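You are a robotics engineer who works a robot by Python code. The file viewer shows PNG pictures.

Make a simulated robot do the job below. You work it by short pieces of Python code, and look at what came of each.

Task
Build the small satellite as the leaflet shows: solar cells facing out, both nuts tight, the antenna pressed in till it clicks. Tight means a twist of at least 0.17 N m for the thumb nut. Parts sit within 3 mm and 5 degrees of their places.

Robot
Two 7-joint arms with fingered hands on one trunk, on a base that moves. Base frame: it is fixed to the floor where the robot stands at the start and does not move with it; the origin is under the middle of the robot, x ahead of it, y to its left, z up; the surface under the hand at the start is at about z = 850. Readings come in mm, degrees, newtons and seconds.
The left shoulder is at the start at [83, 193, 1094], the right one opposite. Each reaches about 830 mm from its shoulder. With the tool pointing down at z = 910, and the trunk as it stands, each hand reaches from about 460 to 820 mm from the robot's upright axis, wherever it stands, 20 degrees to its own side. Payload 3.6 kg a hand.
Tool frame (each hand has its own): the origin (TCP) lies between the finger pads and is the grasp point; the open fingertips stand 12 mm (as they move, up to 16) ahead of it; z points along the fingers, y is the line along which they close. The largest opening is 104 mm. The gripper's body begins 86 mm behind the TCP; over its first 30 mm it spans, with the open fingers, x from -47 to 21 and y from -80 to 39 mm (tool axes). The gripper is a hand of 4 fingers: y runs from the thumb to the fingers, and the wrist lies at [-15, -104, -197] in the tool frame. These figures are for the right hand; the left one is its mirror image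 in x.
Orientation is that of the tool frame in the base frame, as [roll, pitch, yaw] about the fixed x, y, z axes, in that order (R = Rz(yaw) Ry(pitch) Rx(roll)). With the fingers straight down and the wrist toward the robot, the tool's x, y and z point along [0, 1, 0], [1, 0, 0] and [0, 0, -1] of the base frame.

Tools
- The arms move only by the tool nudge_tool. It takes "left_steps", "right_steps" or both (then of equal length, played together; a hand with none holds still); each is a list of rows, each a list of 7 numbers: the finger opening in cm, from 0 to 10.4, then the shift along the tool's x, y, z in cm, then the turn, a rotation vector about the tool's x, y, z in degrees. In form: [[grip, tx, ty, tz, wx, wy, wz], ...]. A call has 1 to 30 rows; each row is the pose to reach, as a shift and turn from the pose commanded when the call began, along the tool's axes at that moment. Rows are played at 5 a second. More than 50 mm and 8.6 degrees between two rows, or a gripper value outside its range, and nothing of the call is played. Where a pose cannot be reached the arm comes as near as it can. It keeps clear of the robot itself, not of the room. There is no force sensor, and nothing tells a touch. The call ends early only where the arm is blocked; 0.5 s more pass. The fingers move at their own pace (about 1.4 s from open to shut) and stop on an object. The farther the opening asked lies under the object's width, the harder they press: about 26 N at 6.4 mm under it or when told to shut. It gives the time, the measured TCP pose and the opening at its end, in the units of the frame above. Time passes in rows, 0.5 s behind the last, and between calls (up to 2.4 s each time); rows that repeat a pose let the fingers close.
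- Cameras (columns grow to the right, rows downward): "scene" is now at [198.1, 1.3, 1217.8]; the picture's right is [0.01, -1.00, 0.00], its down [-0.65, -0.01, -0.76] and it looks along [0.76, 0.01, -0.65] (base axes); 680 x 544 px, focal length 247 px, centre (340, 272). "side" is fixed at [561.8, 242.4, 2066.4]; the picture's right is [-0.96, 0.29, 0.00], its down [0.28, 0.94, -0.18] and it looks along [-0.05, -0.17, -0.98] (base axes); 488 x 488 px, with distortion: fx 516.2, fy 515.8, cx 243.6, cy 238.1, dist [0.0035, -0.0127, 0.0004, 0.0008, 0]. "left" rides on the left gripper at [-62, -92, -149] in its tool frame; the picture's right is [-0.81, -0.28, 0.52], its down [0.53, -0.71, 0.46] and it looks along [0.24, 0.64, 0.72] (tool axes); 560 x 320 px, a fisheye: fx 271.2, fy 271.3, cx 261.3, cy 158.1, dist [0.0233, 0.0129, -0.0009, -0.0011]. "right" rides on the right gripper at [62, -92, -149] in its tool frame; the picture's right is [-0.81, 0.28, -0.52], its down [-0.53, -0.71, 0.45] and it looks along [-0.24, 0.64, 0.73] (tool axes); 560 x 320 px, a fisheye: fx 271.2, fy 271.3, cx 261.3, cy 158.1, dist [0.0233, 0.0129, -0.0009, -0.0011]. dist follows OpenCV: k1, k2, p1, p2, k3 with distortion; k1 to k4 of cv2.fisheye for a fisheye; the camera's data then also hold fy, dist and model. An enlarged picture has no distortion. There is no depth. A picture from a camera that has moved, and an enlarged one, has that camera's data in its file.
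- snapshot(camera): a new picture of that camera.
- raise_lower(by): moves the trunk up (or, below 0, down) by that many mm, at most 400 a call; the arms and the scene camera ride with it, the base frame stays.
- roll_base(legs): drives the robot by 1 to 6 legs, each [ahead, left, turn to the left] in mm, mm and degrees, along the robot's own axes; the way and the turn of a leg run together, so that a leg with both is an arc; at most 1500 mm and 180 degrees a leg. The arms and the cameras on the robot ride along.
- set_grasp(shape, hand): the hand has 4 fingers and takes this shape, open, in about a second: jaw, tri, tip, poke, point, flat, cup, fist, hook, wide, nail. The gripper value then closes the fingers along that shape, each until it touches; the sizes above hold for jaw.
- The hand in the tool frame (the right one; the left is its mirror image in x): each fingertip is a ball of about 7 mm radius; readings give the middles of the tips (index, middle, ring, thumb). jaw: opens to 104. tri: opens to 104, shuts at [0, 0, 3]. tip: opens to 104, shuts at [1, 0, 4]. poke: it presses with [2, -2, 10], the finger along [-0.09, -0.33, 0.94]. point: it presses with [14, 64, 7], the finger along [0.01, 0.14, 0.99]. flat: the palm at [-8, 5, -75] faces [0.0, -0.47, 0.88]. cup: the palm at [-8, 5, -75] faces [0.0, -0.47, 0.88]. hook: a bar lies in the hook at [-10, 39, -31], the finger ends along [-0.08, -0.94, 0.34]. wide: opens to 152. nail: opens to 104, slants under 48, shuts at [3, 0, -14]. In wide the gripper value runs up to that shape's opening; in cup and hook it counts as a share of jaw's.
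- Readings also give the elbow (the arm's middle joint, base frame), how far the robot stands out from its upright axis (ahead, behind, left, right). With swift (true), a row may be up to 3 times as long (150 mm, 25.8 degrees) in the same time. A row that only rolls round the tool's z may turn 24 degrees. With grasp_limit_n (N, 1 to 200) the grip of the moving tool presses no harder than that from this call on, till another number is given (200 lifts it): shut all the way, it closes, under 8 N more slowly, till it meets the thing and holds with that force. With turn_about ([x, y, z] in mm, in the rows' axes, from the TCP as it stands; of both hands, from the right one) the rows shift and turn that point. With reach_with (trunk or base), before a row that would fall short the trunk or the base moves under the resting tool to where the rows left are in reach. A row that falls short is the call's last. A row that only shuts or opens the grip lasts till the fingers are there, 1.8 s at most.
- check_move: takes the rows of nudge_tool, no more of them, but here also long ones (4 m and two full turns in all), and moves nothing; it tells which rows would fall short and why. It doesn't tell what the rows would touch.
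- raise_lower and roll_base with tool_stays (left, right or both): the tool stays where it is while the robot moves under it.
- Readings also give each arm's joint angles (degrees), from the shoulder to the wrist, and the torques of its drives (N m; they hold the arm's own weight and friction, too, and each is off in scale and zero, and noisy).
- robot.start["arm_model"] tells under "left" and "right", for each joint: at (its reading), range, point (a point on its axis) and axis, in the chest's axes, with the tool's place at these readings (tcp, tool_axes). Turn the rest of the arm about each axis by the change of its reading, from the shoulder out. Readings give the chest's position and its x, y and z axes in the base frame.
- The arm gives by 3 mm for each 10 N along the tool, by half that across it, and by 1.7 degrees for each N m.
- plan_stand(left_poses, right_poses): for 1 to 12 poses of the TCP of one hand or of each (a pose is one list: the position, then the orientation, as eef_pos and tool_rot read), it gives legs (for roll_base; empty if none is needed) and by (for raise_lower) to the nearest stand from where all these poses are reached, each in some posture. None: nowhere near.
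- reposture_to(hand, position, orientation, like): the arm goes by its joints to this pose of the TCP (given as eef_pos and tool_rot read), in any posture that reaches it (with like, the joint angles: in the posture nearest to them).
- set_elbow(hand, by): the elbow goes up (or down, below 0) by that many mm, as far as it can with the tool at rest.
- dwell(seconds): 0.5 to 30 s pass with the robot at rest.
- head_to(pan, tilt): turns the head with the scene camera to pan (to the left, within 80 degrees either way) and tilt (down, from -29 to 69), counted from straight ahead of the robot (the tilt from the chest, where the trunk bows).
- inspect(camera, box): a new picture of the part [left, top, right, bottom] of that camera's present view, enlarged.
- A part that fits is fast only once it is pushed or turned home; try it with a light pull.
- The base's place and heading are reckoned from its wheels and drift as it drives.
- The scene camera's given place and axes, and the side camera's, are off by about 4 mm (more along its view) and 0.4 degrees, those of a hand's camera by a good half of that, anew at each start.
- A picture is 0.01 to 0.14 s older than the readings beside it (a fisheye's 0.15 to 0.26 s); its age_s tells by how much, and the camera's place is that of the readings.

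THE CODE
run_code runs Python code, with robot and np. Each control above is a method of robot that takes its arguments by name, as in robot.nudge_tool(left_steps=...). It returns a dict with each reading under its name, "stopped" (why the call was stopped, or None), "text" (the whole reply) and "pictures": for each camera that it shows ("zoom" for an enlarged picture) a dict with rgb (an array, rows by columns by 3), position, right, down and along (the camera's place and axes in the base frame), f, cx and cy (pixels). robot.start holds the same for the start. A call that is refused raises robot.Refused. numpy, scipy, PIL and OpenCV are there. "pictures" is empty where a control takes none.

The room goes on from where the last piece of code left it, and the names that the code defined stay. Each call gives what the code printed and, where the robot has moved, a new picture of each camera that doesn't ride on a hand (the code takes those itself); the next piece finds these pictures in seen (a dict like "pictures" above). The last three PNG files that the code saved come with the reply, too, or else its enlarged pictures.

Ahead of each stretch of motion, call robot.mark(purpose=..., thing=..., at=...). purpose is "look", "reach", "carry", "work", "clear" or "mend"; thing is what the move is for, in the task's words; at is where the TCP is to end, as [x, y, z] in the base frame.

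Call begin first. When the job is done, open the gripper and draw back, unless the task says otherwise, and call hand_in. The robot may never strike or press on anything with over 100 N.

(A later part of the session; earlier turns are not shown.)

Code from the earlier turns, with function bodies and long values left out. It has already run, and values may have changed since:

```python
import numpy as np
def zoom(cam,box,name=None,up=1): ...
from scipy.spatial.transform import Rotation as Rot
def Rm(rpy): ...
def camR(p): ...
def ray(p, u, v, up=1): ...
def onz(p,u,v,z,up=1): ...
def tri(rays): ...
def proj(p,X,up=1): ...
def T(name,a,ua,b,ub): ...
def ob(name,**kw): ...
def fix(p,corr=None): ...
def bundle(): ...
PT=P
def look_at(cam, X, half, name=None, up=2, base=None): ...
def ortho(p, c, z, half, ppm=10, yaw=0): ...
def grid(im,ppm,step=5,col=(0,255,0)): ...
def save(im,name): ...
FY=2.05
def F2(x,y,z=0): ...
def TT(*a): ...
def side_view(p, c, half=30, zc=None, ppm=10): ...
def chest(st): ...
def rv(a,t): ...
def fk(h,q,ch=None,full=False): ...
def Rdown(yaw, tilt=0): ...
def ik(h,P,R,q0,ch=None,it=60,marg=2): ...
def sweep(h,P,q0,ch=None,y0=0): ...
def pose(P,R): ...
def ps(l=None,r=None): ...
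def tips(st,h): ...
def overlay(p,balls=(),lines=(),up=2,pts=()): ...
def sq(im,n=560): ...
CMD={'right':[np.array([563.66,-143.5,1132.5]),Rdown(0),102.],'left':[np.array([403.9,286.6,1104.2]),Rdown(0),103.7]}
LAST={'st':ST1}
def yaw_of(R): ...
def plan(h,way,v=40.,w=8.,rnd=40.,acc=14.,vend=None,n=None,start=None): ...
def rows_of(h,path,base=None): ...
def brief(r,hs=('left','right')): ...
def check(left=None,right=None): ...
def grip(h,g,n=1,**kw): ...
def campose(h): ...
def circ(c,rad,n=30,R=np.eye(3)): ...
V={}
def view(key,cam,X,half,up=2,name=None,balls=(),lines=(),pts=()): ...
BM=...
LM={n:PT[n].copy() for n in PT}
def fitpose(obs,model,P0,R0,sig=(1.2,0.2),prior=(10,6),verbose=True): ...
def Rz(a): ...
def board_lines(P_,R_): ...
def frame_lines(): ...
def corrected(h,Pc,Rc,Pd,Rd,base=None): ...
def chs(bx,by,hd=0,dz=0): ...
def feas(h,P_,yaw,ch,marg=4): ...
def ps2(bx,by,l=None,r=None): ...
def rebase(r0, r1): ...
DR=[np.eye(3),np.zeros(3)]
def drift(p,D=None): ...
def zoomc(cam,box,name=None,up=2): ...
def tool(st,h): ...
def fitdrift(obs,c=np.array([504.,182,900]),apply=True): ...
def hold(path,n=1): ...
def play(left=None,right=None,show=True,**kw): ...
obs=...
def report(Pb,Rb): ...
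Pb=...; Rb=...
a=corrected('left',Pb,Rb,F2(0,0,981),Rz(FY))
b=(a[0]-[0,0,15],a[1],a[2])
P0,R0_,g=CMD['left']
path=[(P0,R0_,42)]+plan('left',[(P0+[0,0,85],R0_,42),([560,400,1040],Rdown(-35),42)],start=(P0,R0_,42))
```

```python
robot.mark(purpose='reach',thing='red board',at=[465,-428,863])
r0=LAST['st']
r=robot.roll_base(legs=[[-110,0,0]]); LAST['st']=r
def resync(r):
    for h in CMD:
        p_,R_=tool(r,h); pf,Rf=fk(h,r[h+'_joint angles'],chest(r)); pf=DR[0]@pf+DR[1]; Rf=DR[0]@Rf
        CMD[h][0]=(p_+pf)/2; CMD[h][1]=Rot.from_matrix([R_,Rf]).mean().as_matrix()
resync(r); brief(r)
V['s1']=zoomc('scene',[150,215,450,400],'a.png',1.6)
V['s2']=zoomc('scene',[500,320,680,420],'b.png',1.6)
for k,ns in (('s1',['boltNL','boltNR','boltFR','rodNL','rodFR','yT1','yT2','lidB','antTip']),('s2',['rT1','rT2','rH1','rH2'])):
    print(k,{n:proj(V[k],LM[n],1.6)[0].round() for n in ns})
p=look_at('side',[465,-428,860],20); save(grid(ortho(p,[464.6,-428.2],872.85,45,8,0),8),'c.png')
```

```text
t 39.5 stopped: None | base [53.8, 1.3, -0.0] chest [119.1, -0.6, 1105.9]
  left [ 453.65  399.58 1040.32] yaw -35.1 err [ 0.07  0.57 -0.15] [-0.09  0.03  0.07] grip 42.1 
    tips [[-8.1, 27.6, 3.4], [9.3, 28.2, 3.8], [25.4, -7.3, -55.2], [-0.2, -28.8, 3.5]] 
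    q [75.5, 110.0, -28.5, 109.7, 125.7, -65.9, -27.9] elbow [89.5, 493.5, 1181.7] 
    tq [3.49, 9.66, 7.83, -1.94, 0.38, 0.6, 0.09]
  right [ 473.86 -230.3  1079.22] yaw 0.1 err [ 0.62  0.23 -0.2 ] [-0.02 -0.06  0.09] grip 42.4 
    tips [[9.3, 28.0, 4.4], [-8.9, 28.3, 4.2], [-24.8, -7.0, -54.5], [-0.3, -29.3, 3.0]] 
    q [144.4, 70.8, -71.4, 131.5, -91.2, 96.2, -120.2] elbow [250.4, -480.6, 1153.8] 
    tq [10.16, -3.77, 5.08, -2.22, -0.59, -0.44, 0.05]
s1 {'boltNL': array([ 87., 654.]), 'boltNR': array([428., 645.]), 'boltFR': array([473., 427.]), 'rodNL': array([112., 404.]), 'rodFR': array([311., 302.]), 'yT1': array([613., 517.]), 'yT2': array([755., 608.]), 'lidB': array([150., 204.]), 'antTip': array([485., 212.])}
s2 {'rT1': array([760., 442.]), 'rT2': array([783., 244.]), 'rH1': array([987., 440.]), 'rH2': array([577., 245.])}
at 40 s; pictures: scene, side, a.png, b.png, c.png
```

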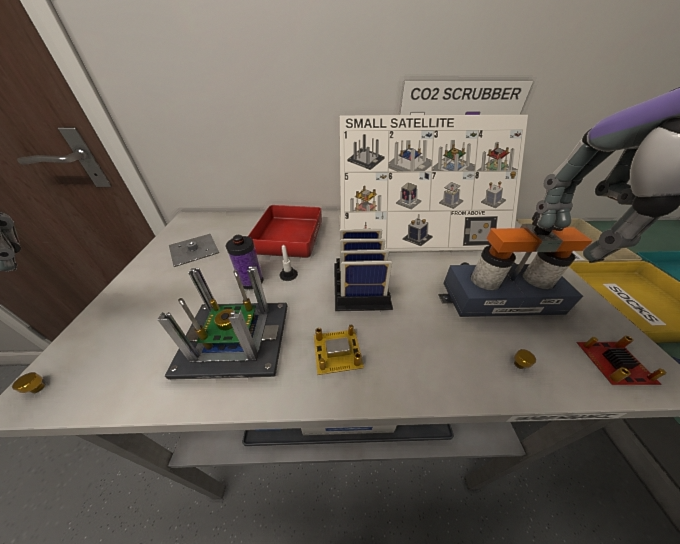

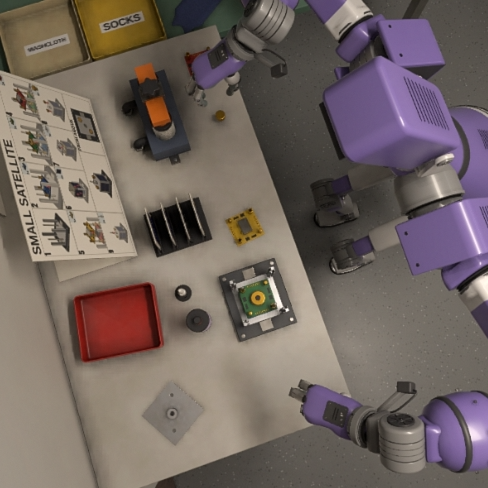

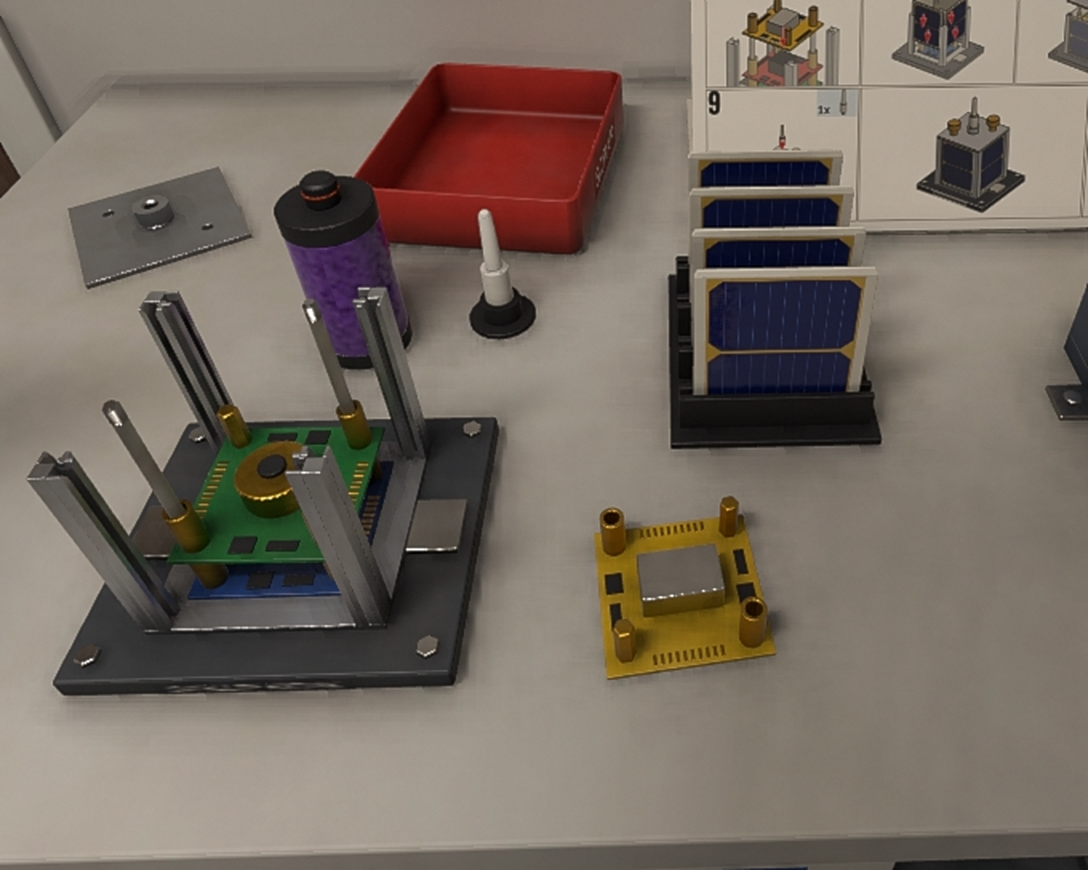

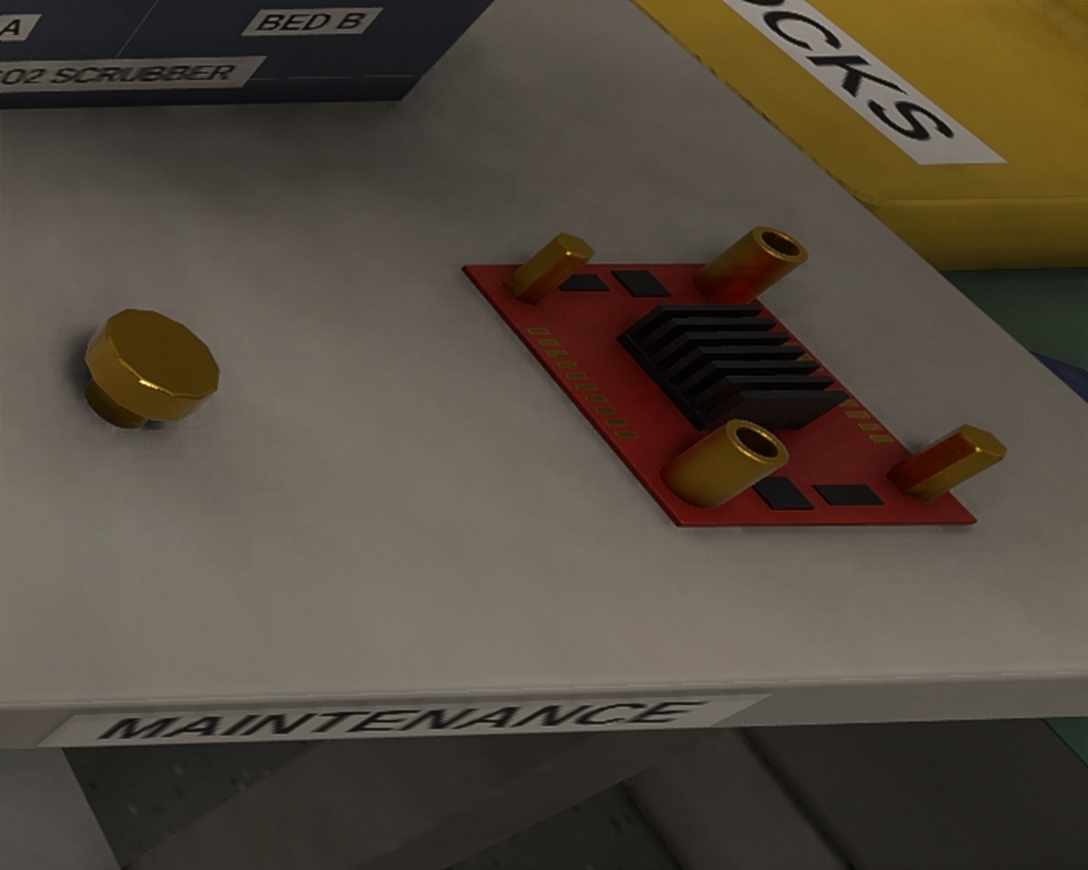

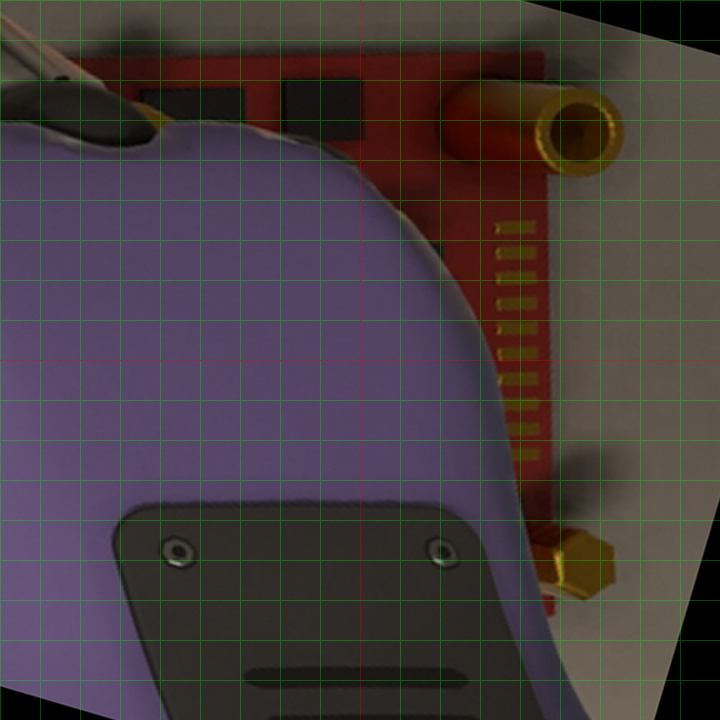

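```python
fitdrift({'s1':{'boltNL':(86,655),'boltNR':(427,646),'boltFR':(472,428),'rodNL':(111,405),'rodFR':(310,303),'yT1':(612,517),'yT2':(754,608),'lidB':(149,204),'antTip':(485,212)},
 's2':{'rT1':(757,441),'rT2':(780,243),'rH1':(984,439),'rH2':(573,244)}})
rc=np.array([465.3,-428.7,872.85]); ryaw=0.9
path=plan('right',[([462,-415,1000],Rdown(ryaw),42),([rc[0],rc[1],940],Rdown(ryaw),42),([rc[0],rc[1],895],Rdown(ryaw),42)])
r=play(right=hold(path))
B=[(t,7) for t in tips(r,'right')]
Ls=board_lines(np.array([rc[0],rc[1],848.25]),Rz(ryaw))
a=view('r','right',rc,85,1.5,balls=B,lines=Ls); b=view('s','scene',rc,50,1.5,balls=B,lines=Ls)
save(np.hstack([sq(a,700),sq(b,700)]),'a.png')
```

```text
drift step [ 0.14 -0.42 -0.04  0.2 ] res px [-0.  -0.2  0.5 -0.3 -0.2 -0.4 -0.3  0.  -0.5 -0.7 -0.1  0.4  0.5  0.1  0.5  0.4 -1.   0.6  0.2 -0.1 -0.2  0.  -0.8 -0.   1.5  0.2]
t 42.1 stopped: None | base [53.5, 1.3, -0.0] chest [119.5, -0.1, 1105.1]
  right [ 462.37 -430.2   895.71] yaw 1.1 err [-2.93 -1.5   0.71] [0.3  0.11 0.22] grip 42.4 
    tips [[9.3, 28.0, 4.4], [-8.9, 28.3, 4.2], [-24.8, -7.0, -54.5], [-0.3, -29.3, 3.0]] 
    q [126.5, 106.3, -92.9, 122.7, -101.4, 55.4, -161.5] elbow [72.9, -500.6, 1090.2] 
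    tq [4.37, -1.2, 6.28, 0.37, -0.26, -0.78, 0.1]
at 42 s; pictures: scene, side, a.png
```

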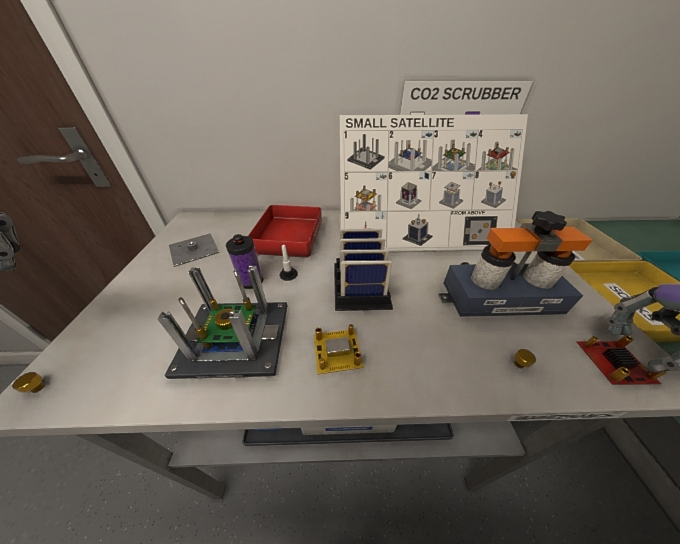

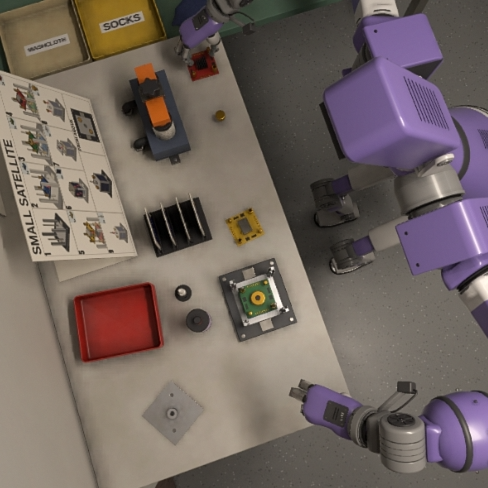

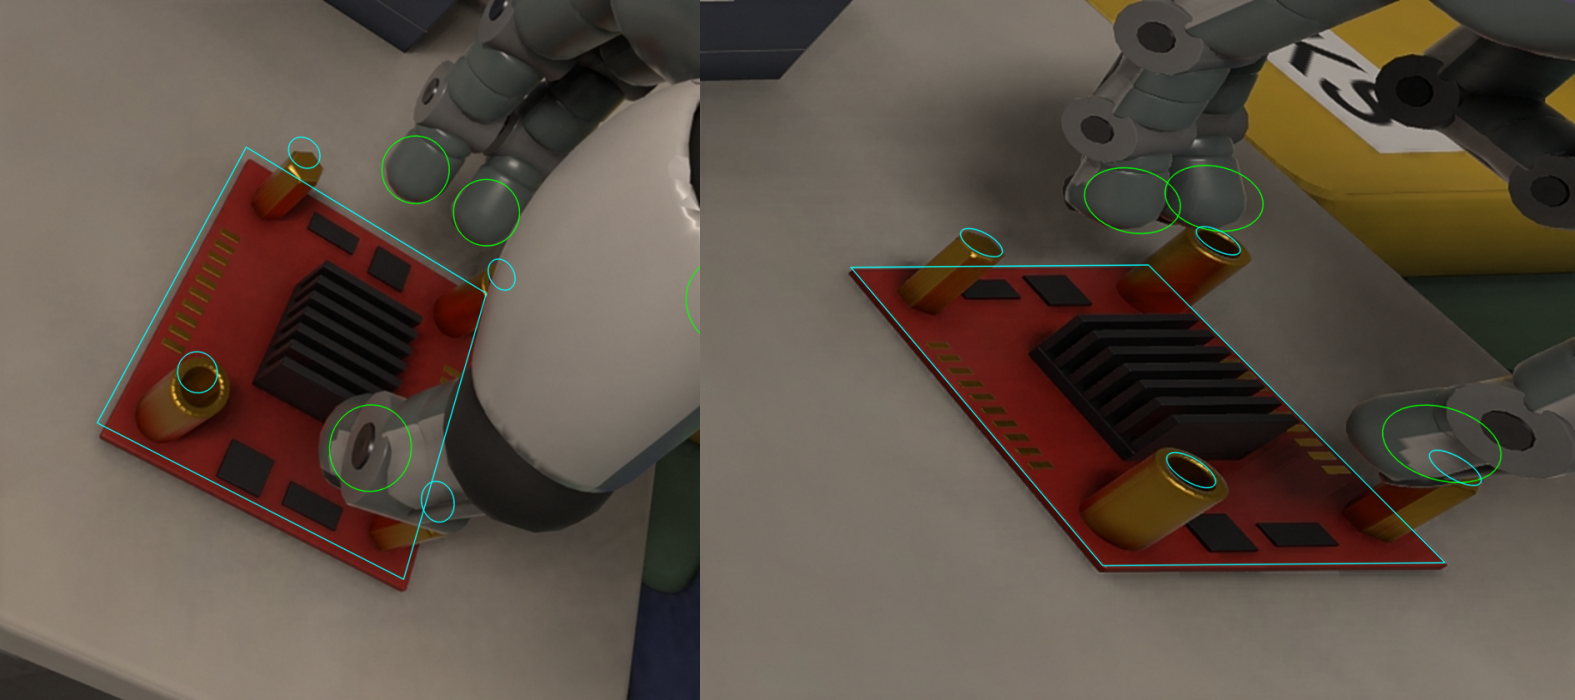

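```python
r=play(right=plan('right',[([rc[0]+0.5,rc[1]-0.5,862.7],Rdown(ryaw),42)],v=15,acc=8),show=False)
r=grip('right',14,grasp_limit_n=15)
robot.mark(purpose='carry',thing='red board',at=[504,182,947])
P0,R0_,g=CMD['right']
r=play(right=hold(plan('right',[(P0+[0,0,45],R0_,14)],v=20,acc=8)))
B=[(t,7) for t in tips(r,'right')]
Ls=board_lines(np.array([rc[0],rc[1],848.25+45]),Rz(ryaw))
a=view('r','right',rc+[0,0,45],95,1.5,balls=B,lines=Ls); b=view('s','scene',rc+[0,0,45],55,1.5,balls=B,lines=Ls)
save(np.hstack([sq(a,700),sq(b,700)]),'a.png')
path=plan('right',[([465,-415,1010],R0_,14),([470,-120,1040],Rdown(1.5),14),([504.3,181.5,1035],Rdown(FY),14),([504.3,181.5,1005],Rdown(FY),14)],rnd=70)
print(len(path)); _=check(right=path+plan('right',[([504.3,181.5,940],Rdown(FY),14)],start=path[-1]))
```

```text
t 43.9 stopped: None | base [53.5, 1.3, -0.0] chest [119.2, 0.1, 1105.1]
  right [ 463.67 -427.7   865.81] yaw 1.0 err [-2.13  1.5   3.11] [0.2  0.1  0.12] grip 23.3 
    tips [[9.0, 18.7, 3.9], [-8.0, 19.1, 4.3], [-24.8, -7.0, -54.5], [0.2, -19.6, 2.5]] 
    q [123.2, 105.6, -96.6, 122.3, -105.4, 49.4, -159.4] elbow [78.1, -498.3, 1088.7] 
    tq [3.5, -1.02, 5.47, 0.5, -0.31, -0.71, 0.08]
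t 45.5 stopped: None | base [53.5, 1.3, -0.0] chest [118.1, 1.5, 1103.6]
  right [ 464.67 -428.    908.11] yaw 1.0 err [-1.13  1.2   0.41] [0.2  0.1  0.12] grip 23.4 
    tips [[8.2, 16.9, 2.6], [-9.7, 17.6, 2.9], [-24.6, -3.8, -66.0], [0.2, -18.3, 2.4]] 
    q [126.4, 105.8, -90.2, 122.5, -99.9, 57.5, -161.6] elbow [77.3, -500.3, 1090.8] 
    tq [5.35, -0.97, 6.87, 0.44, -0.16, -0.69, 0.04]
21
every row is in reach
right fingertips at the last pose, as now bent (base frame): [[521.0, 191.0, 938.0], [521.0, 173.0, 938.0], [501.0, 156.0, 1007.0], [486.0, 180.0, 939.0]]
at 46 s; pictures: scene, side, a.png
```

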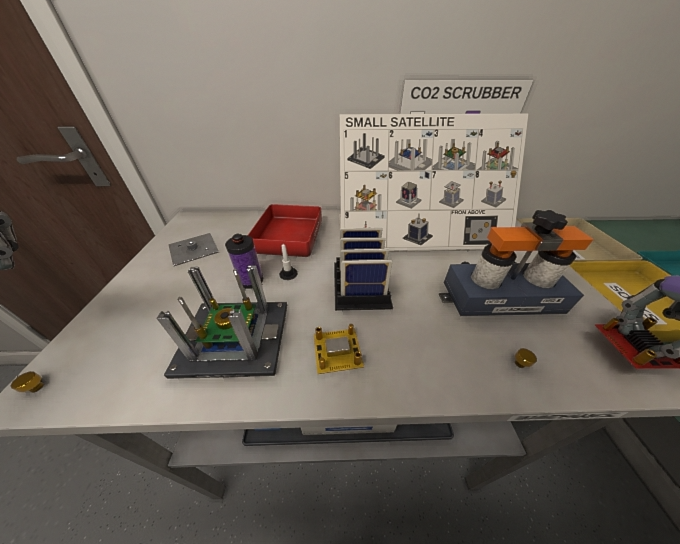

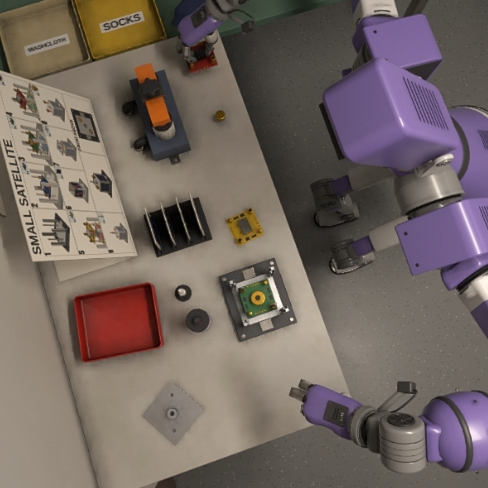

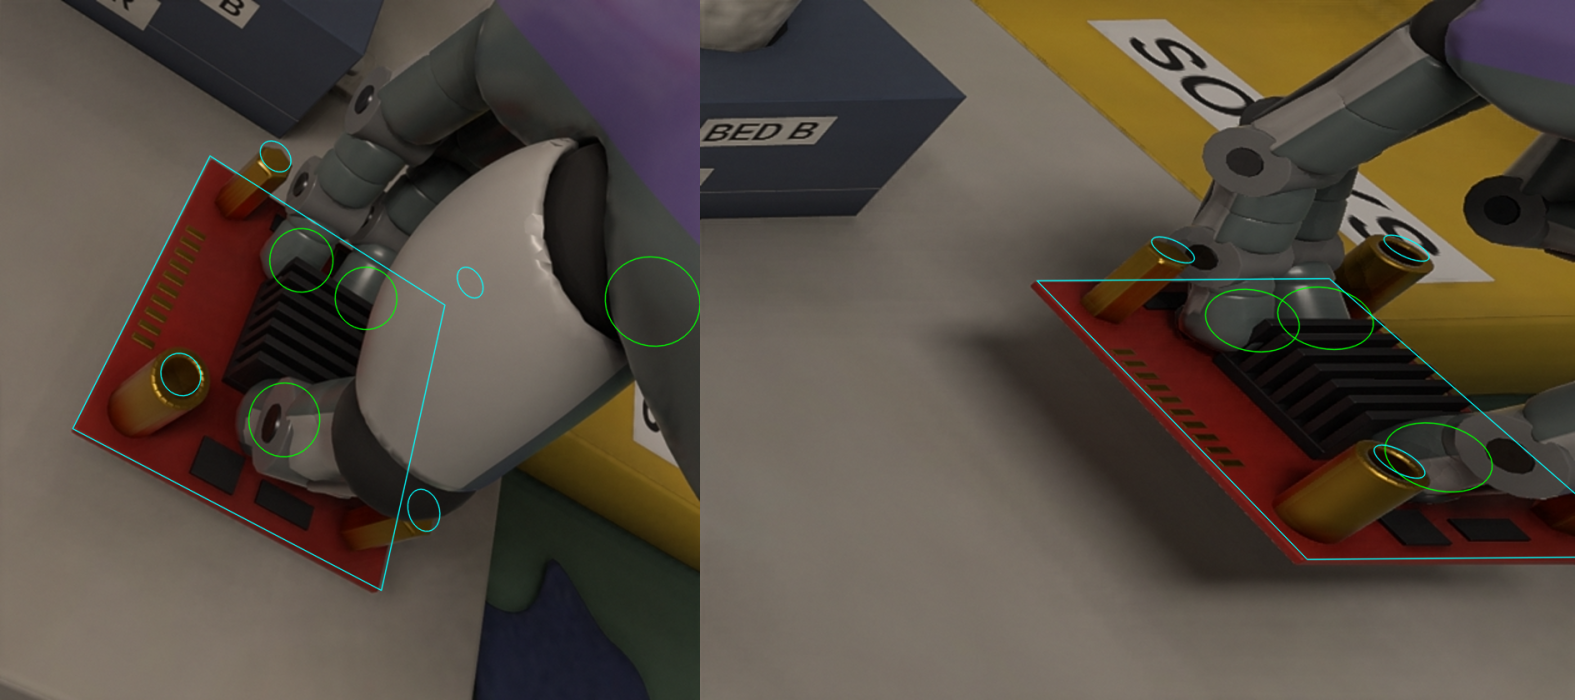

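```python
r=play(right=hold(path))
c=F2(0,0,985)
view('l','left',c,70,2,'a.png'); view('s','scene',c,62,1.6,'b.png');
```

```text
t 50.3 stopped: None | base [53.5, 1.3, -0.0] chest [118.3, -0.9, 1105.8]
  right [ 503.5   181.21 1006.61] yaw 2.2 err [-0.8  -0.29  1.61] [-0.    0.1   0.17] grip 22.5 
    tips [[8.2, 16.9, 2.6], [-9.7, 17.6, 2.9], [-24.6, -3.8, -66.0], [-0.7, -19.3, 3.7]] 
    q [144.8, -7.0, -89.5, 92.7, -105.0, 91.6, -82.6] elbow [419.8, -123.6, 1207.3] 
    tq [15.38, 3.25, 6.45, -1.58, -0.78, -0.01, 0.05]
at 50 s; pictures: scene, side, a.png, b.png
```

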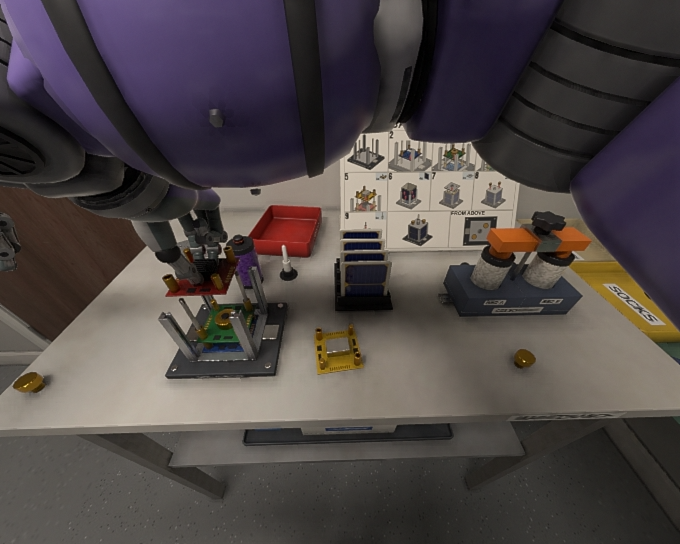

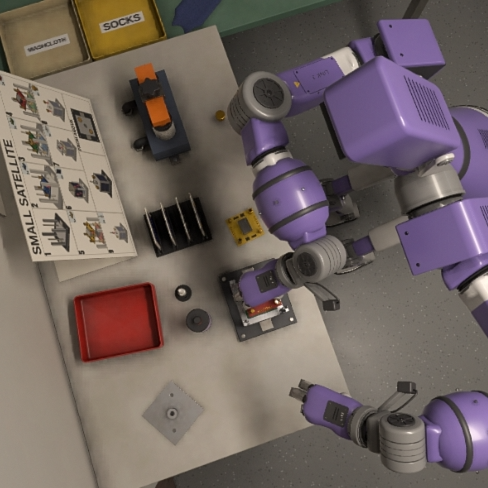

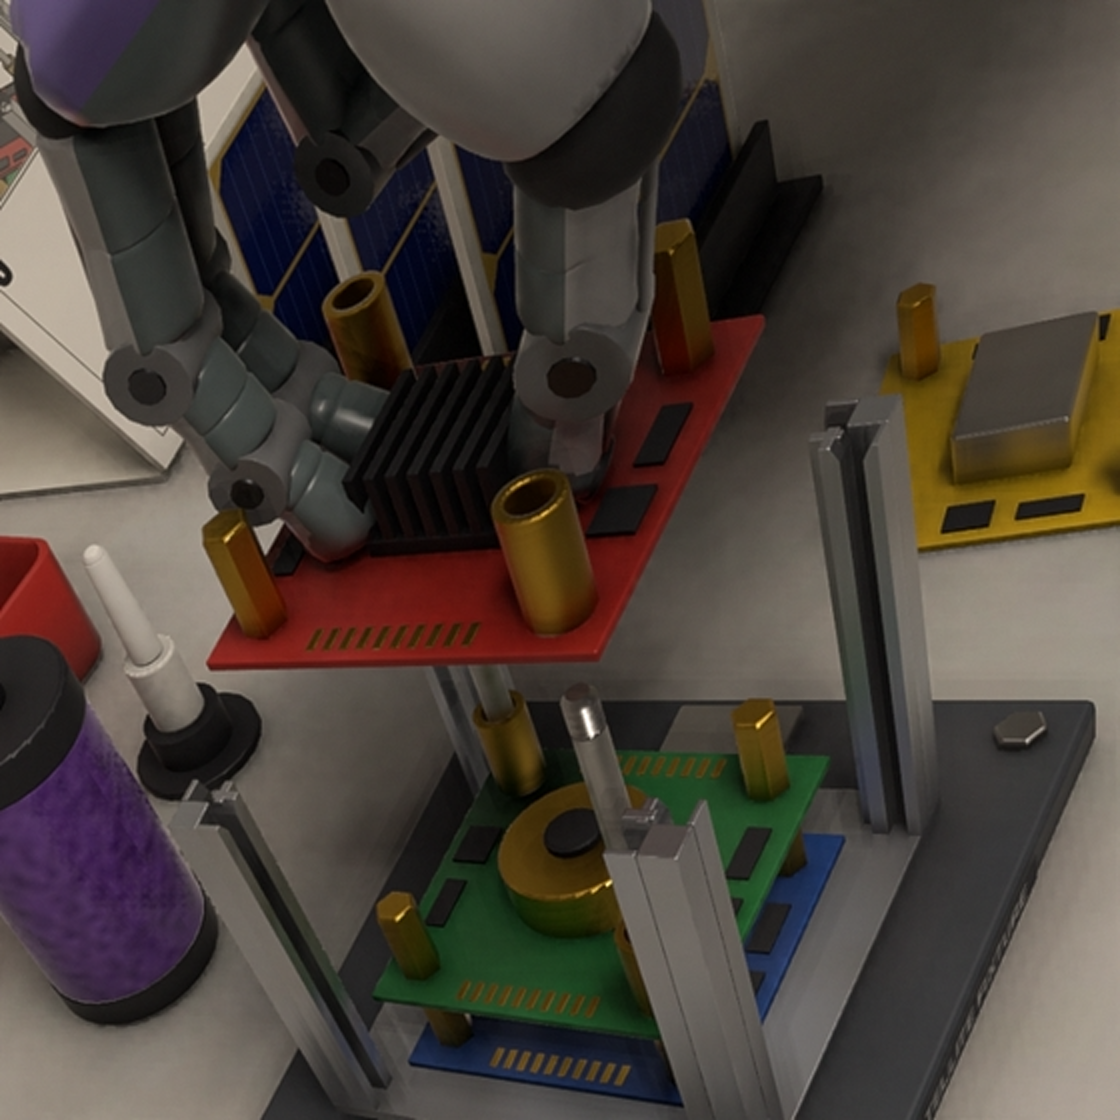

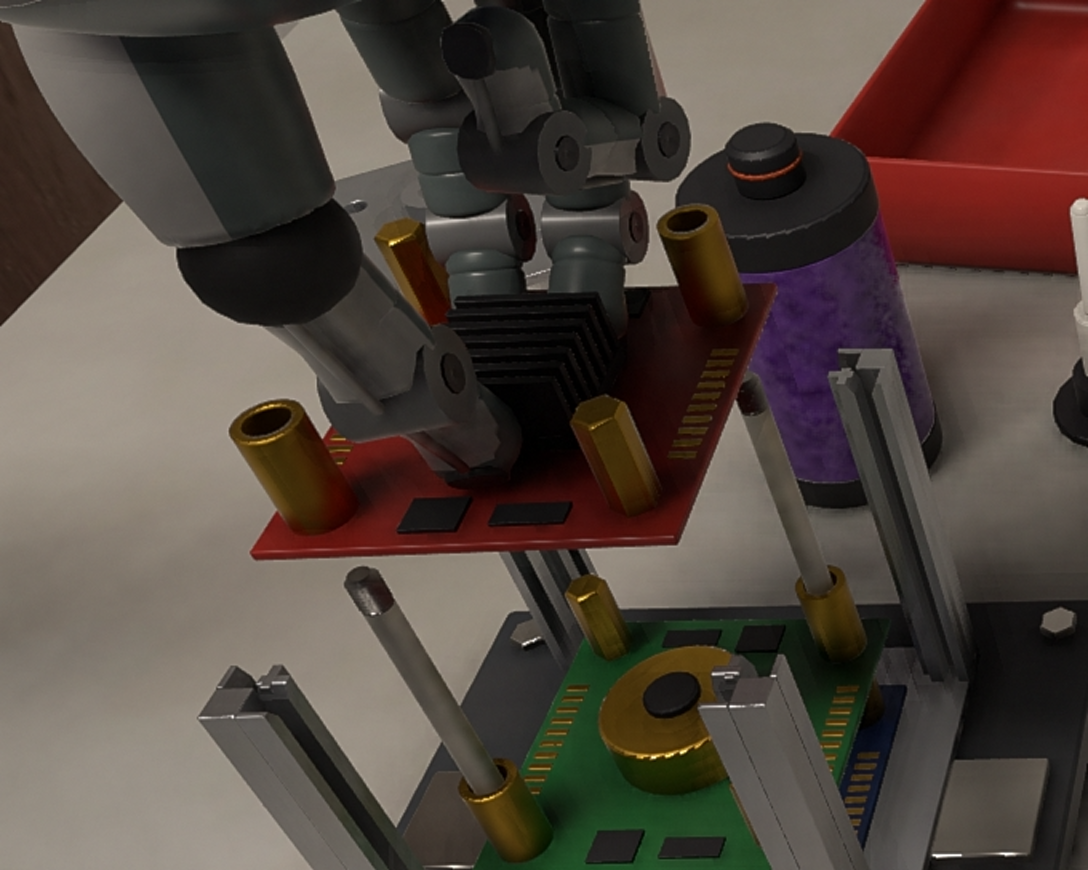

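```python
obs={'l':{'NL':(599,654),'NR':(764,316),'FL':(207,663),'tNL':(531,495),'tFR':(353,293),'hFL':(224,526),'railNL':(662,841),'railNR':(878,411),'railFL':(187,816),'boltNR':(1020,729),'rodNL':(578,692)},
 's':{'NL':(251,552),'NR':(677,538),'FR':(777,285),'tNL':(266,421),'tFR':(687,221),'hNR':(598,411),'hFL':(399,232),'railNL':(227,702),'railNR':(754,691),'railFR':(878,360),'boltFR':(1058,622),'rodNL':(361,577)}}
for ks in (['s'],['l'],['s','l']):
    Pb,Rb=fitpose({k:obs[k] for k in ks},BM,F2(0,0,990),Rz(FY),sig=(1.2,0.2)); report(Pb,Rb)
```

```text
pose [502.87 180.74 991.53] rpy [ 0.3  -0.54  3.99] sd [0.99 0.75 0.84 0.43 0.45 0.28] rms px 1.86
  view s shift(world) [-0.54 -0.24  0.07] rot [ 0.13 -0.05 -0.13]
  big: [('s', 'NL', array([0.5, 3.6]))]
   tube bottoms - rods [-2.03 -1.92 15.47] [-0.4   0.06 15.64]
pose [503.52 180.96 990.92] rpy [ 0.06 -0.42  3.24] sd [0.67 0.91 0.83 0.28 0.31 0.23] rms px 1.88
  view l shift(world) [-0.76  0.85 -0.06] rot [ 0.03  0.16 -0.23]
  big: []
   tube bottoms - rods [-1.06 -1.33 14.8 ] [-0.09 -0.1  15.09]
pose [503.52 181.12 991.04] rpy [ 0.12 -0.61  3.55] sd [0.23 0.21 0.26 0.23 0.24 0.2 ] rms px 1.99
  view s shift(world) [-0.54  0.23 -0.07] rot [ 0.11  0.01 -0.07]
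  view l shift(world) [-1.26  0.61  0.11] rot [-0.05  0.11 -0.3 ]
  big: []
   tube bottoms - rods [-1.19 -1.33 14.86] [ 0.05  0.22 15.27]
at 50 s; pictures: none, as the robot has not moved
```

```python
a=corrected('right',Pb,Rb,F2(0,0,981),Rz(FY))
b=(a[0]-[0,0,15],a[1],a[2])
r=play(right=hold(plan('right',[a,b],v=6,acc=4,rnd=3)))
view('s','scene',F2(0,0,970),55,1.3,'a.png',lines=board_lines(F2(0,0,966),Rz(FY)));
```

```text
t 51.7 stopped: None | base [53.5, 1.3, -0.0] chest [118.3, -0.9, 1105.8]
  right [504.   183.01 980.41] yaw 0.6 err [-0.99  0.96  0.46] [0.13 0.09 0.07] grip 22.5 
    tips [[8.2, 16.9, 2.6], [-9.7, 17.6, 2.9], [-24.6, -3.8, -66.0], [-0.7, -19.3, 3.7]] 
    q [142.6, -7.7, -91.9, 93.3, -106.6, 90.9, -79.6] elbow [424.3, -124.0, 1198.7] 
    tq [15.15, 3.0, 6.46, -1.49, -0.83, -0.06, 0.11]
at 52 s; pictures: scene, side, a.png
```

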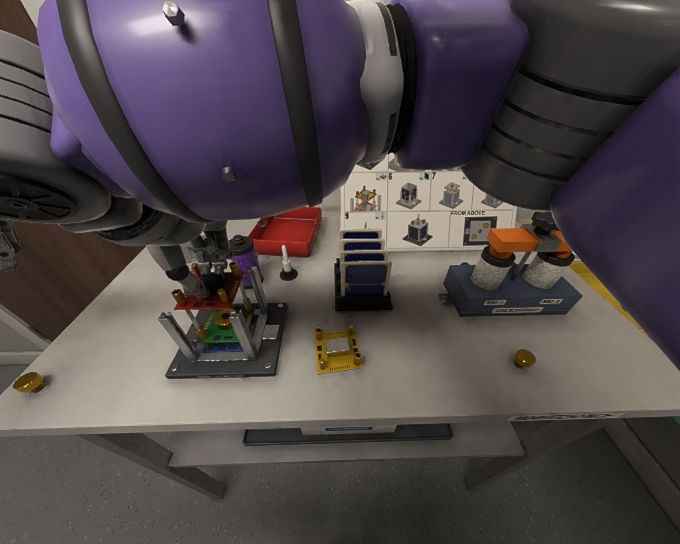

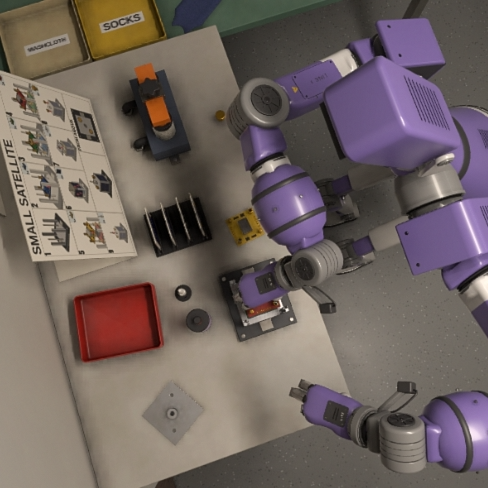

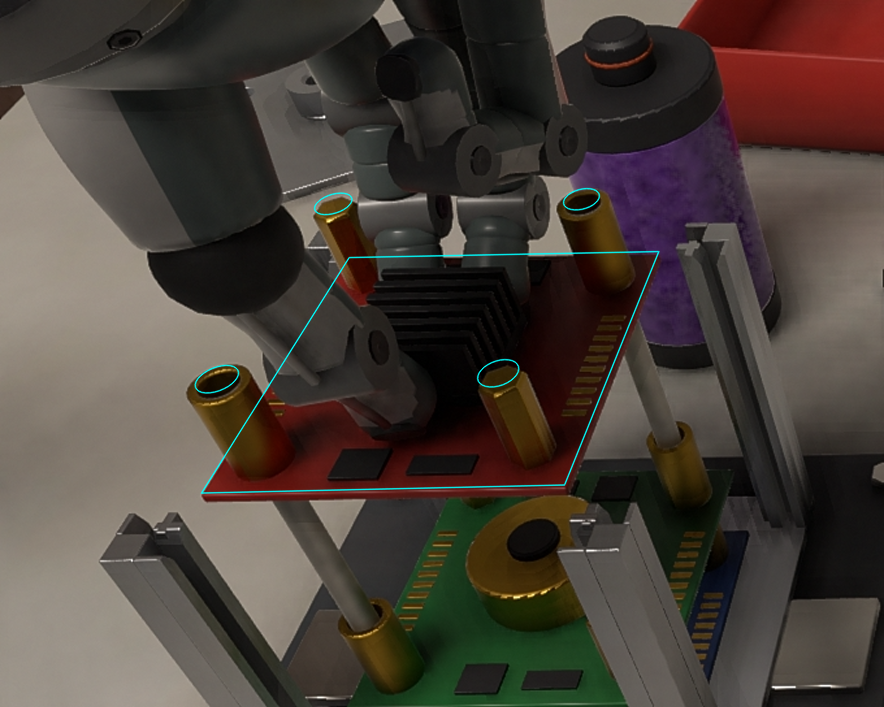

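```python
P0,R0_,g=CMD['right']
r=play(right=plan('right',[(P0+[0,0,-34],R0_,14)],v=12,acc=6),show=False)
robot.mark(purpose='clear',thing='red board',at=[470,-270,1060])
P0,R0_,g=CMD['right']
path=[(P0,R0_,38)]+plan('right',[(P0+[0,0,90],R0_,38),([490,20,1065],Rdown(0),38),([470,-270,1060],Rdown(0),38)],start=(P0,R0_,38))
r=play(right=path)
yc=(PT['yT1']+PT['yT2']+PT['yH1']+PT['yH2'])/4; d=PT['yT1']-PT['yT2']; yyaw=np.degrees(np.arctan2(d[1],d[0]))-45; print(yc,yyaw)
view('s','scene',F2(0,0,920),62,1.3,'a.png',lines=board_lines(F2(0,0,912.8),Rz(FY)))
path=plan('left',[([470,120,1060],Rdown(0),38),([yc[0],yc[1],985],Rdown(yyaw),38),([yc[0],yc[1],895],Rdown(yyaw),38)],rnd=50)
yw=yyaw+(FY-(yyaw+90))
p2=plan('left',[([yc[0],yc[1],862],Rdown(yyaw),38),([yc[0],yc[1],1020],Rdown(yyaw),38),([504,182,1035],Rdown(yw),38),([504,182,950],Rdown(yw),38)],start=path[-1])
_=check(left=path+p2)
```

```text
t 58.2 stopped: None | base [53.5, 1.3, -0.0] chest [118.2, -0.4, 1103.8]
  right [ 466.63 -271.8  1059.61] yaw -0.1 err [-3.37 -1.8  -0.39] [-0.   -0.   -0.08] grip 38.9 
    tips [[8.8, 26.1, 4.5], [-8.0, 25.5, 3.9], [-24.9, -7.5, -55.2], [-0.3, -27.7, 3.5]] 
    q [142.1, 79.8, -72.4, 132.4, -92.3, 92.0, -127.9] elbow [209.0, -494.8, 1129.1] 
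    tq [9.17, -4.58, 5.12, -2.03, -0.57, -0.44, 0.12]
[481.62   7.47 872.81] 9.32637823181038
left hand would fall short: row 10, 11, 12, 13, 14, 15, 16, 17, 18 (row 10: joint 2 at its end (1 is at the shoulder); short by 28.0 mm and 2.0 degrees; another posture of the arm reaches the last pose; with reach_with the robot looks for a place from which the rows are in reach)
left fingertips at the last pose, as now bent (base frame): [[496.0, 153.0, 946.0], [513.0, 153.0, 946.0], [528.0, 189.0, 1005.0], [502.0, 210.0, 947.0]]
at 58 s; pictures: scene, side, a.png
```

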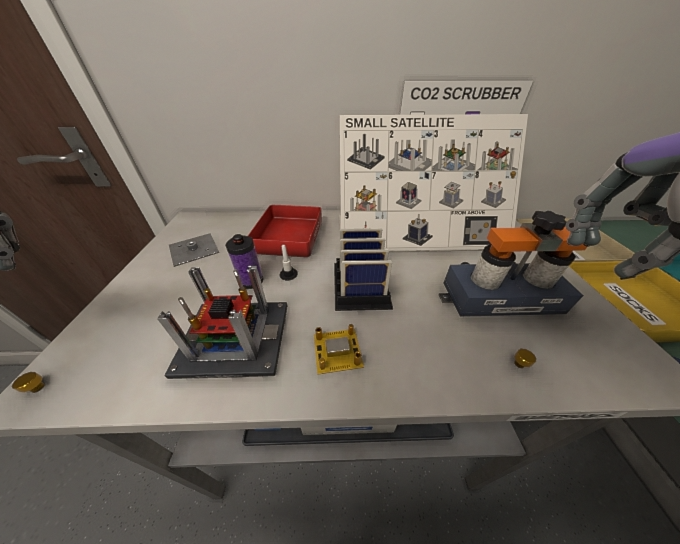

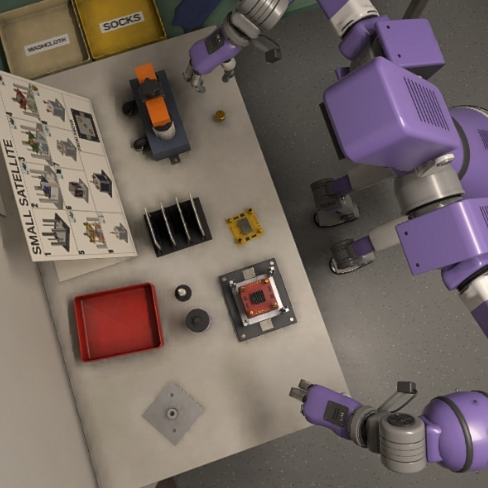

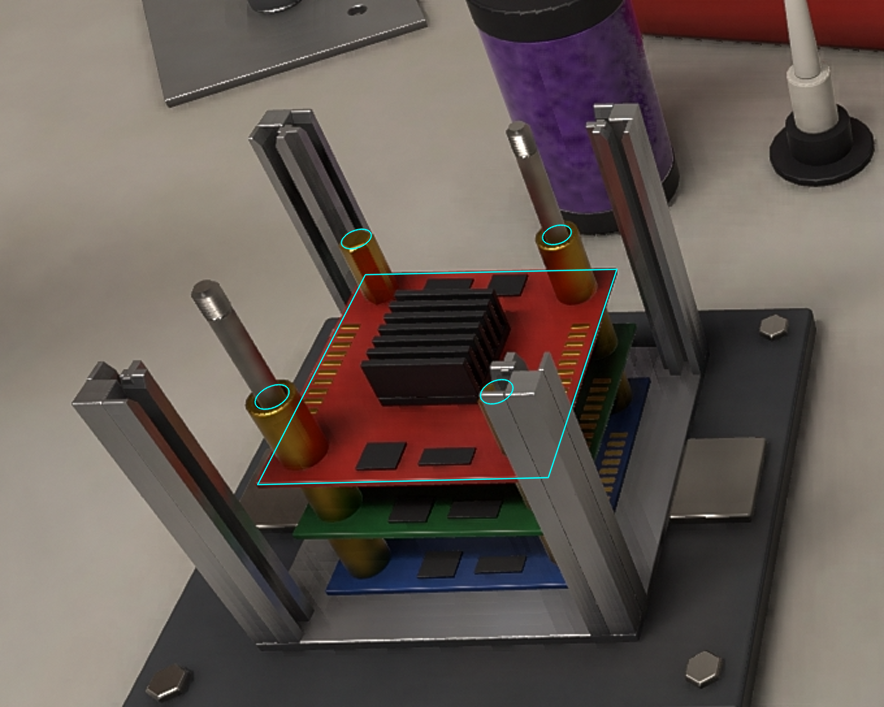

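```python
def chk(h,way,start=None,**kw):
    p=plan(h,way,start=start,**kw)
    q=p if len(p)<=30 else [p[int(round(i))] for i in np.linspace(0,len(p)-1,30)]
    t=robot.check_move(**{h+'_steps':rows_of(h,q)})['text'].split('\n')[0]; print(h,len(p),t)
    return p
y2=yyaw-90
chk('left',[([470,120,1060],Rdown(-60),50),([yc[0],yc[1],985],Rdown(y2),50),([yc[0],yc[1],862],Rdown(y2),50),([yc[0],yc[1],1020],Rdown(y2),50),([504,182,1035],Rdown(FY),50),([504,182,950],Rdown(FY),50)],rnd=10)
chk('right',[([480,-60,1040],Rdown(-60),50),([yc[0],yc[1],985],Rdown(y2),50),([yc[0],yc[1],862],Rdown(y2),50),([yc[0],yc[1],1020],Rdown(y2),50),([504,182,1035],Rdown(FY),50),([504,182,950],Rdown(FY),50)],rnd=10)
chk('left',[([470,120,1060],Rdown(0),38),([yc[0],yc[1],985],Rdown(yyaw),38),([yc[0],yc[1],862],Rdown(yyaw),38)],rnd=10)
chk('left',[([520,120,1060],Rdown(0),38),([585,-40,1010],Rdown(2),38),([585,-40,940],Rdown(2),38)],rnd=10)
chk('left',[([520,120,1060],Rdown(0),38),([687,-37,1010],Rdown(2),38),([687,-37,940],Rdown(2),38)],rnd=10)
chk('left',[([550,183,1075],Rdown(-90),38),([550,183,1075],Rdown(-178),38)],rnd=10)
chk('left',[([506,136,1075],Rdown(0),38),([506,136,1075],Rdown(92),38)],rnd=10)
chk('left',[([458,180,1075],Rdown(2),38)],rnd=10)
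chk('right',[([458,180,1075],Rdown(2),38)],rnd=10)
chk('right',[([506,136,1075],Rdown(92),38)],rnd=10)
print(robot.check_move(right_steps=rows_of('right',plan('right',[([585,-40,1010],Rdown(2),38),([585,-40,940],Rdown(2),38)])))['text'])
```

```text
left 35 every row is in reach
right 36 every row is in reach
left 18 left hand would fall short: row 13, 14, 15, 16, 17, 18 (row 13: joint 2 at its end (1 is at the shoulder); short by 29.0 mm and 2.0 degrees; another posture of the arm reaches the last pose; with reach_with the robot looks for a place from which the rows are in reach)
left 18 left hand would fall short: row 13, 14, 15, 16, 17, 18 (row 13: joint 2 at its end (1 is at the shoulder); short by 20.0 mm and 0.0 degrees; another posture of the arm reaches the last pose; with reach_with the robot looks for a place from which the rows are in reach)
left 19 left hand would fall short: row 13, 14, 15, 16, 17, 18, 19 (row 13: joint 2 at its end (1 is at the shoulder); short by 23.0 mm and 0.0 degrees; another posture of the arm reaches the last pose; with reach_with the robot looks for a place from which the rows are in reach)
left 23 left hand would fall short: row 19, 20, 21, 22, 23 (row 19: joint 2, 6 at its end (1 is at the shoulder); short by 1.0 mm and 7.0 degrees; the last pose is in reach with the trunk moved by 50.0 mm; with reach_with the robot looks for a place from which the rows are in reach)
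left 22 left hand would fall short: row 17, 18, 19, 20, 21, 22 (row 17: joint 2, 6 at its end (1 is at the shoulder); short by 1.0 mm and 6.0 degrees; another posture of the arm reaches the last pose; with reach_with the robot looks for a place from which the rows are in reach)
left 10 every row is in reach
right 14 every row is in reach
right 18 right hand would fall short: row 15, 16, 17, 18 (row 15: joint 7 at its end (1 is at the shoulder); short by 26.0 mm and 6.0 degrees; another posture of the arm reaches the last pose; with reach_with the robot looks for a place from which the rows are in reach)
every row is in reach
right fingertips at the last pose, as now bent (base frame): [[610.0, -31.0, 937.0], [611.0, -48.0, 938.0], [578.0, -66.0, 996.0], [557.0, -42.0, 938.0]]
at 58 s; pictures: scene, side
```

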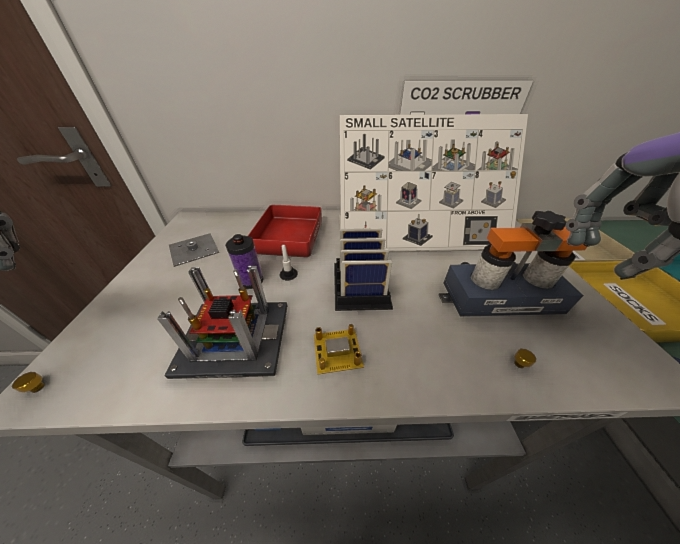

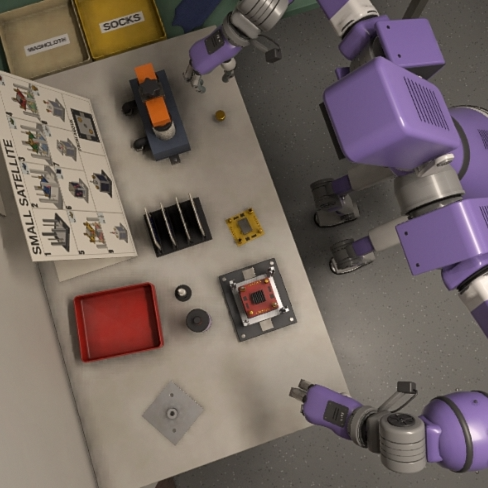

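```python
import re,time
BASE=np.array([53.5,1.3,0])
def emu(h,way,db=(0,0,0),dz=0,short=True):
    # as if the base stood db=(dx,dy,heading) from here
    D=Rz(-db[2]); W=[]; prev=CMD[h]
    for p,y in way:
        W.append((D@(np.array(p,float)-BASE-[db[0],db[1],dz])+BASE,D@Rdown(y),30))
    t=robot.check_move(**{h+'_steps':rows_of(h,W)})['text'].split('\n')[0]
    if t.startswith('every'): return 'ok'
    if not short: return t
    m=re.search(r'row (\d+): (.*?)(\(1 is at the shoulder\))?; short by ([\d.]+) mm and ([\d.]+)',t)
    return 'r%s %s %s/%s'%(m.group(1),m.group(2).replace(' at its end ','').replace('joint ','j'),m.group(4),m.group(5)) if m else t[:120]
def pick(x): return [([x-20,60,1060],-20),([x,-38,1000],2),([x,-38,945],2),([x,-38,1060],2)]
FACE={'near':[([470,150,1065],2),([458,180,1065],2),([458,180,962],2)],
 'right':[([530,60,1065],45),([506,136,1065],92),([506,136,962],92)],
 'left':[([540,150,1065],-45),([502,227,1065],-88),([502,227,962],-88)],
 'far':[([570,100,1065],-60),([550,183,1065],-120),([550,183,1065],-178),([550,183,962],-178)]}
t0=time.time()
for db,dz in (((0,-80,0),0),((0,-150,0),0),((60,-80,0),0),((60,-150,0),0),((110,-150,0),0),((0,0,-20),0),((60,0,-20),0),((0,-100,0),80),((60,-100,0),80),((60,-100,0),150),((60,-50,0),150)):
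    print(db,dz,'L:',{f:emu('left',pick(687 if f in('far','left') else 585)+FACE[f],db,dz) for f in FACE},'R:',{f:emu('right',pick(600)[1:]+FACE[f],db,dz) for f in ('near','right')})
print(time.time()-t0)
```

```text
(0, -80, 0) 0 L: {'near': 'r7 j4 8.0/0.0', 'right': 'ok', 'left': 'ok', 'far': 'r7 j3, 6 3.0/17.0'} R: {'near': "r6 the arm would meet the robot's body 11.0/0.0", 'right': 'r5 j7 28.0/17.0'}
(0, -150, 0) 0 L: {'near': 'ok', 'right': 'ok', 'left': 'ok', 'far': 'r7 j3, 6 1.0/41.0'} R: {'near': 'r4 j2 42.0/0.0', 'right': 'r5 j7 32.0/19.0'}
(60, -80, 0) 0 L: {'near': 'r7 j4 101.0/0.0', 'right': 'ok', 'left': 'ok', 'far': 'r7 j1, 6 2.0/6.0'} R: {'near': "r5 the arm would meet the robot's body 8.0/0.0", 'right': 'r5 j7 12.0/6.0'}
(60, -150, 0) 0 L: {'near': 'r7 j4 44.0/0.0', 'right': 'ok', 'left': 'ok', 'far': 'ok'} R: {'near': 'r4 j2 44.0/0.0', 'right': 'r5 j7 14.0/9.0'}
(110, -150, 0) 0 L: {'near': 'r5 j4 100.0/0.0', 'right': 'ok', 'left': 'ok', 'far': 'ok'} R: {'near': "r4 the arm would meet the robot's body 56.0/0.0", 'right': 'r6 j7 101.0/1.0'}
(0, 0, -20) 0 L: {'near': 'r5 j4 10.0/0.0', 'right': 'ok', 'left': 'ok', 'far': 'ok'} R: {'near': 'r5 j2 20.0/0.0', 'right': 'r5 j7 50.0/30.0'}
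(60, 0, -20) 0 L: {'near': 'r5 j4 97.0/0.0', 'right': 'r7 j2, 7 13.0/0.0', 'left': 'ok', 'far': 'ok'} R: {'near': "r4 the arm would meet the robot's body 10.0/0.0", 'right': 'r5 j7 32.0/19.0'}
(0, -100, 0) 80 L: {'near': 'r7 j4 46.0/0.0', 'right': 'ok', 'left': 'ok', 'far': 'ok'} R: {'near': "r5 the arm would meet the robot's body 30.0/0.0", 'right': 'r5 j7 26.0/15.0'}
(60, -100, 0) 80 L: {'near': 'r5 j4 110.0/0.0', 'right': 'ok', 'left': 'ok', 'far': 'ok'} R: {'near': 'r5 j2 31.0/0.0', 'right': 'r5 j7 8.0/5.0'}
(60, -100, 0) 150 L: {'near': 'r5 j4 135.0/0.0', 'right': 'r7 j6, 7 34.0/0.0', 'left': 'ok', 'far': 'ok'} R: {'near': "r4 the arm would meet the robot's body 21.0/0.0", 'right': 'r5 j7 7.0/5.0'}
(60, -50, 0) 150 L: {'near': 'r5 j4 117.0/0.0', 'right': 'r7 j1, 3, 7 59.0/1.0', 'left': 'ok', 'far': 'ok'} R: {'near': 'ok', 'right': 'r5 j7 7.0/4.0'}
50.54841947555542
at 58 s; pictures: scene, side
```

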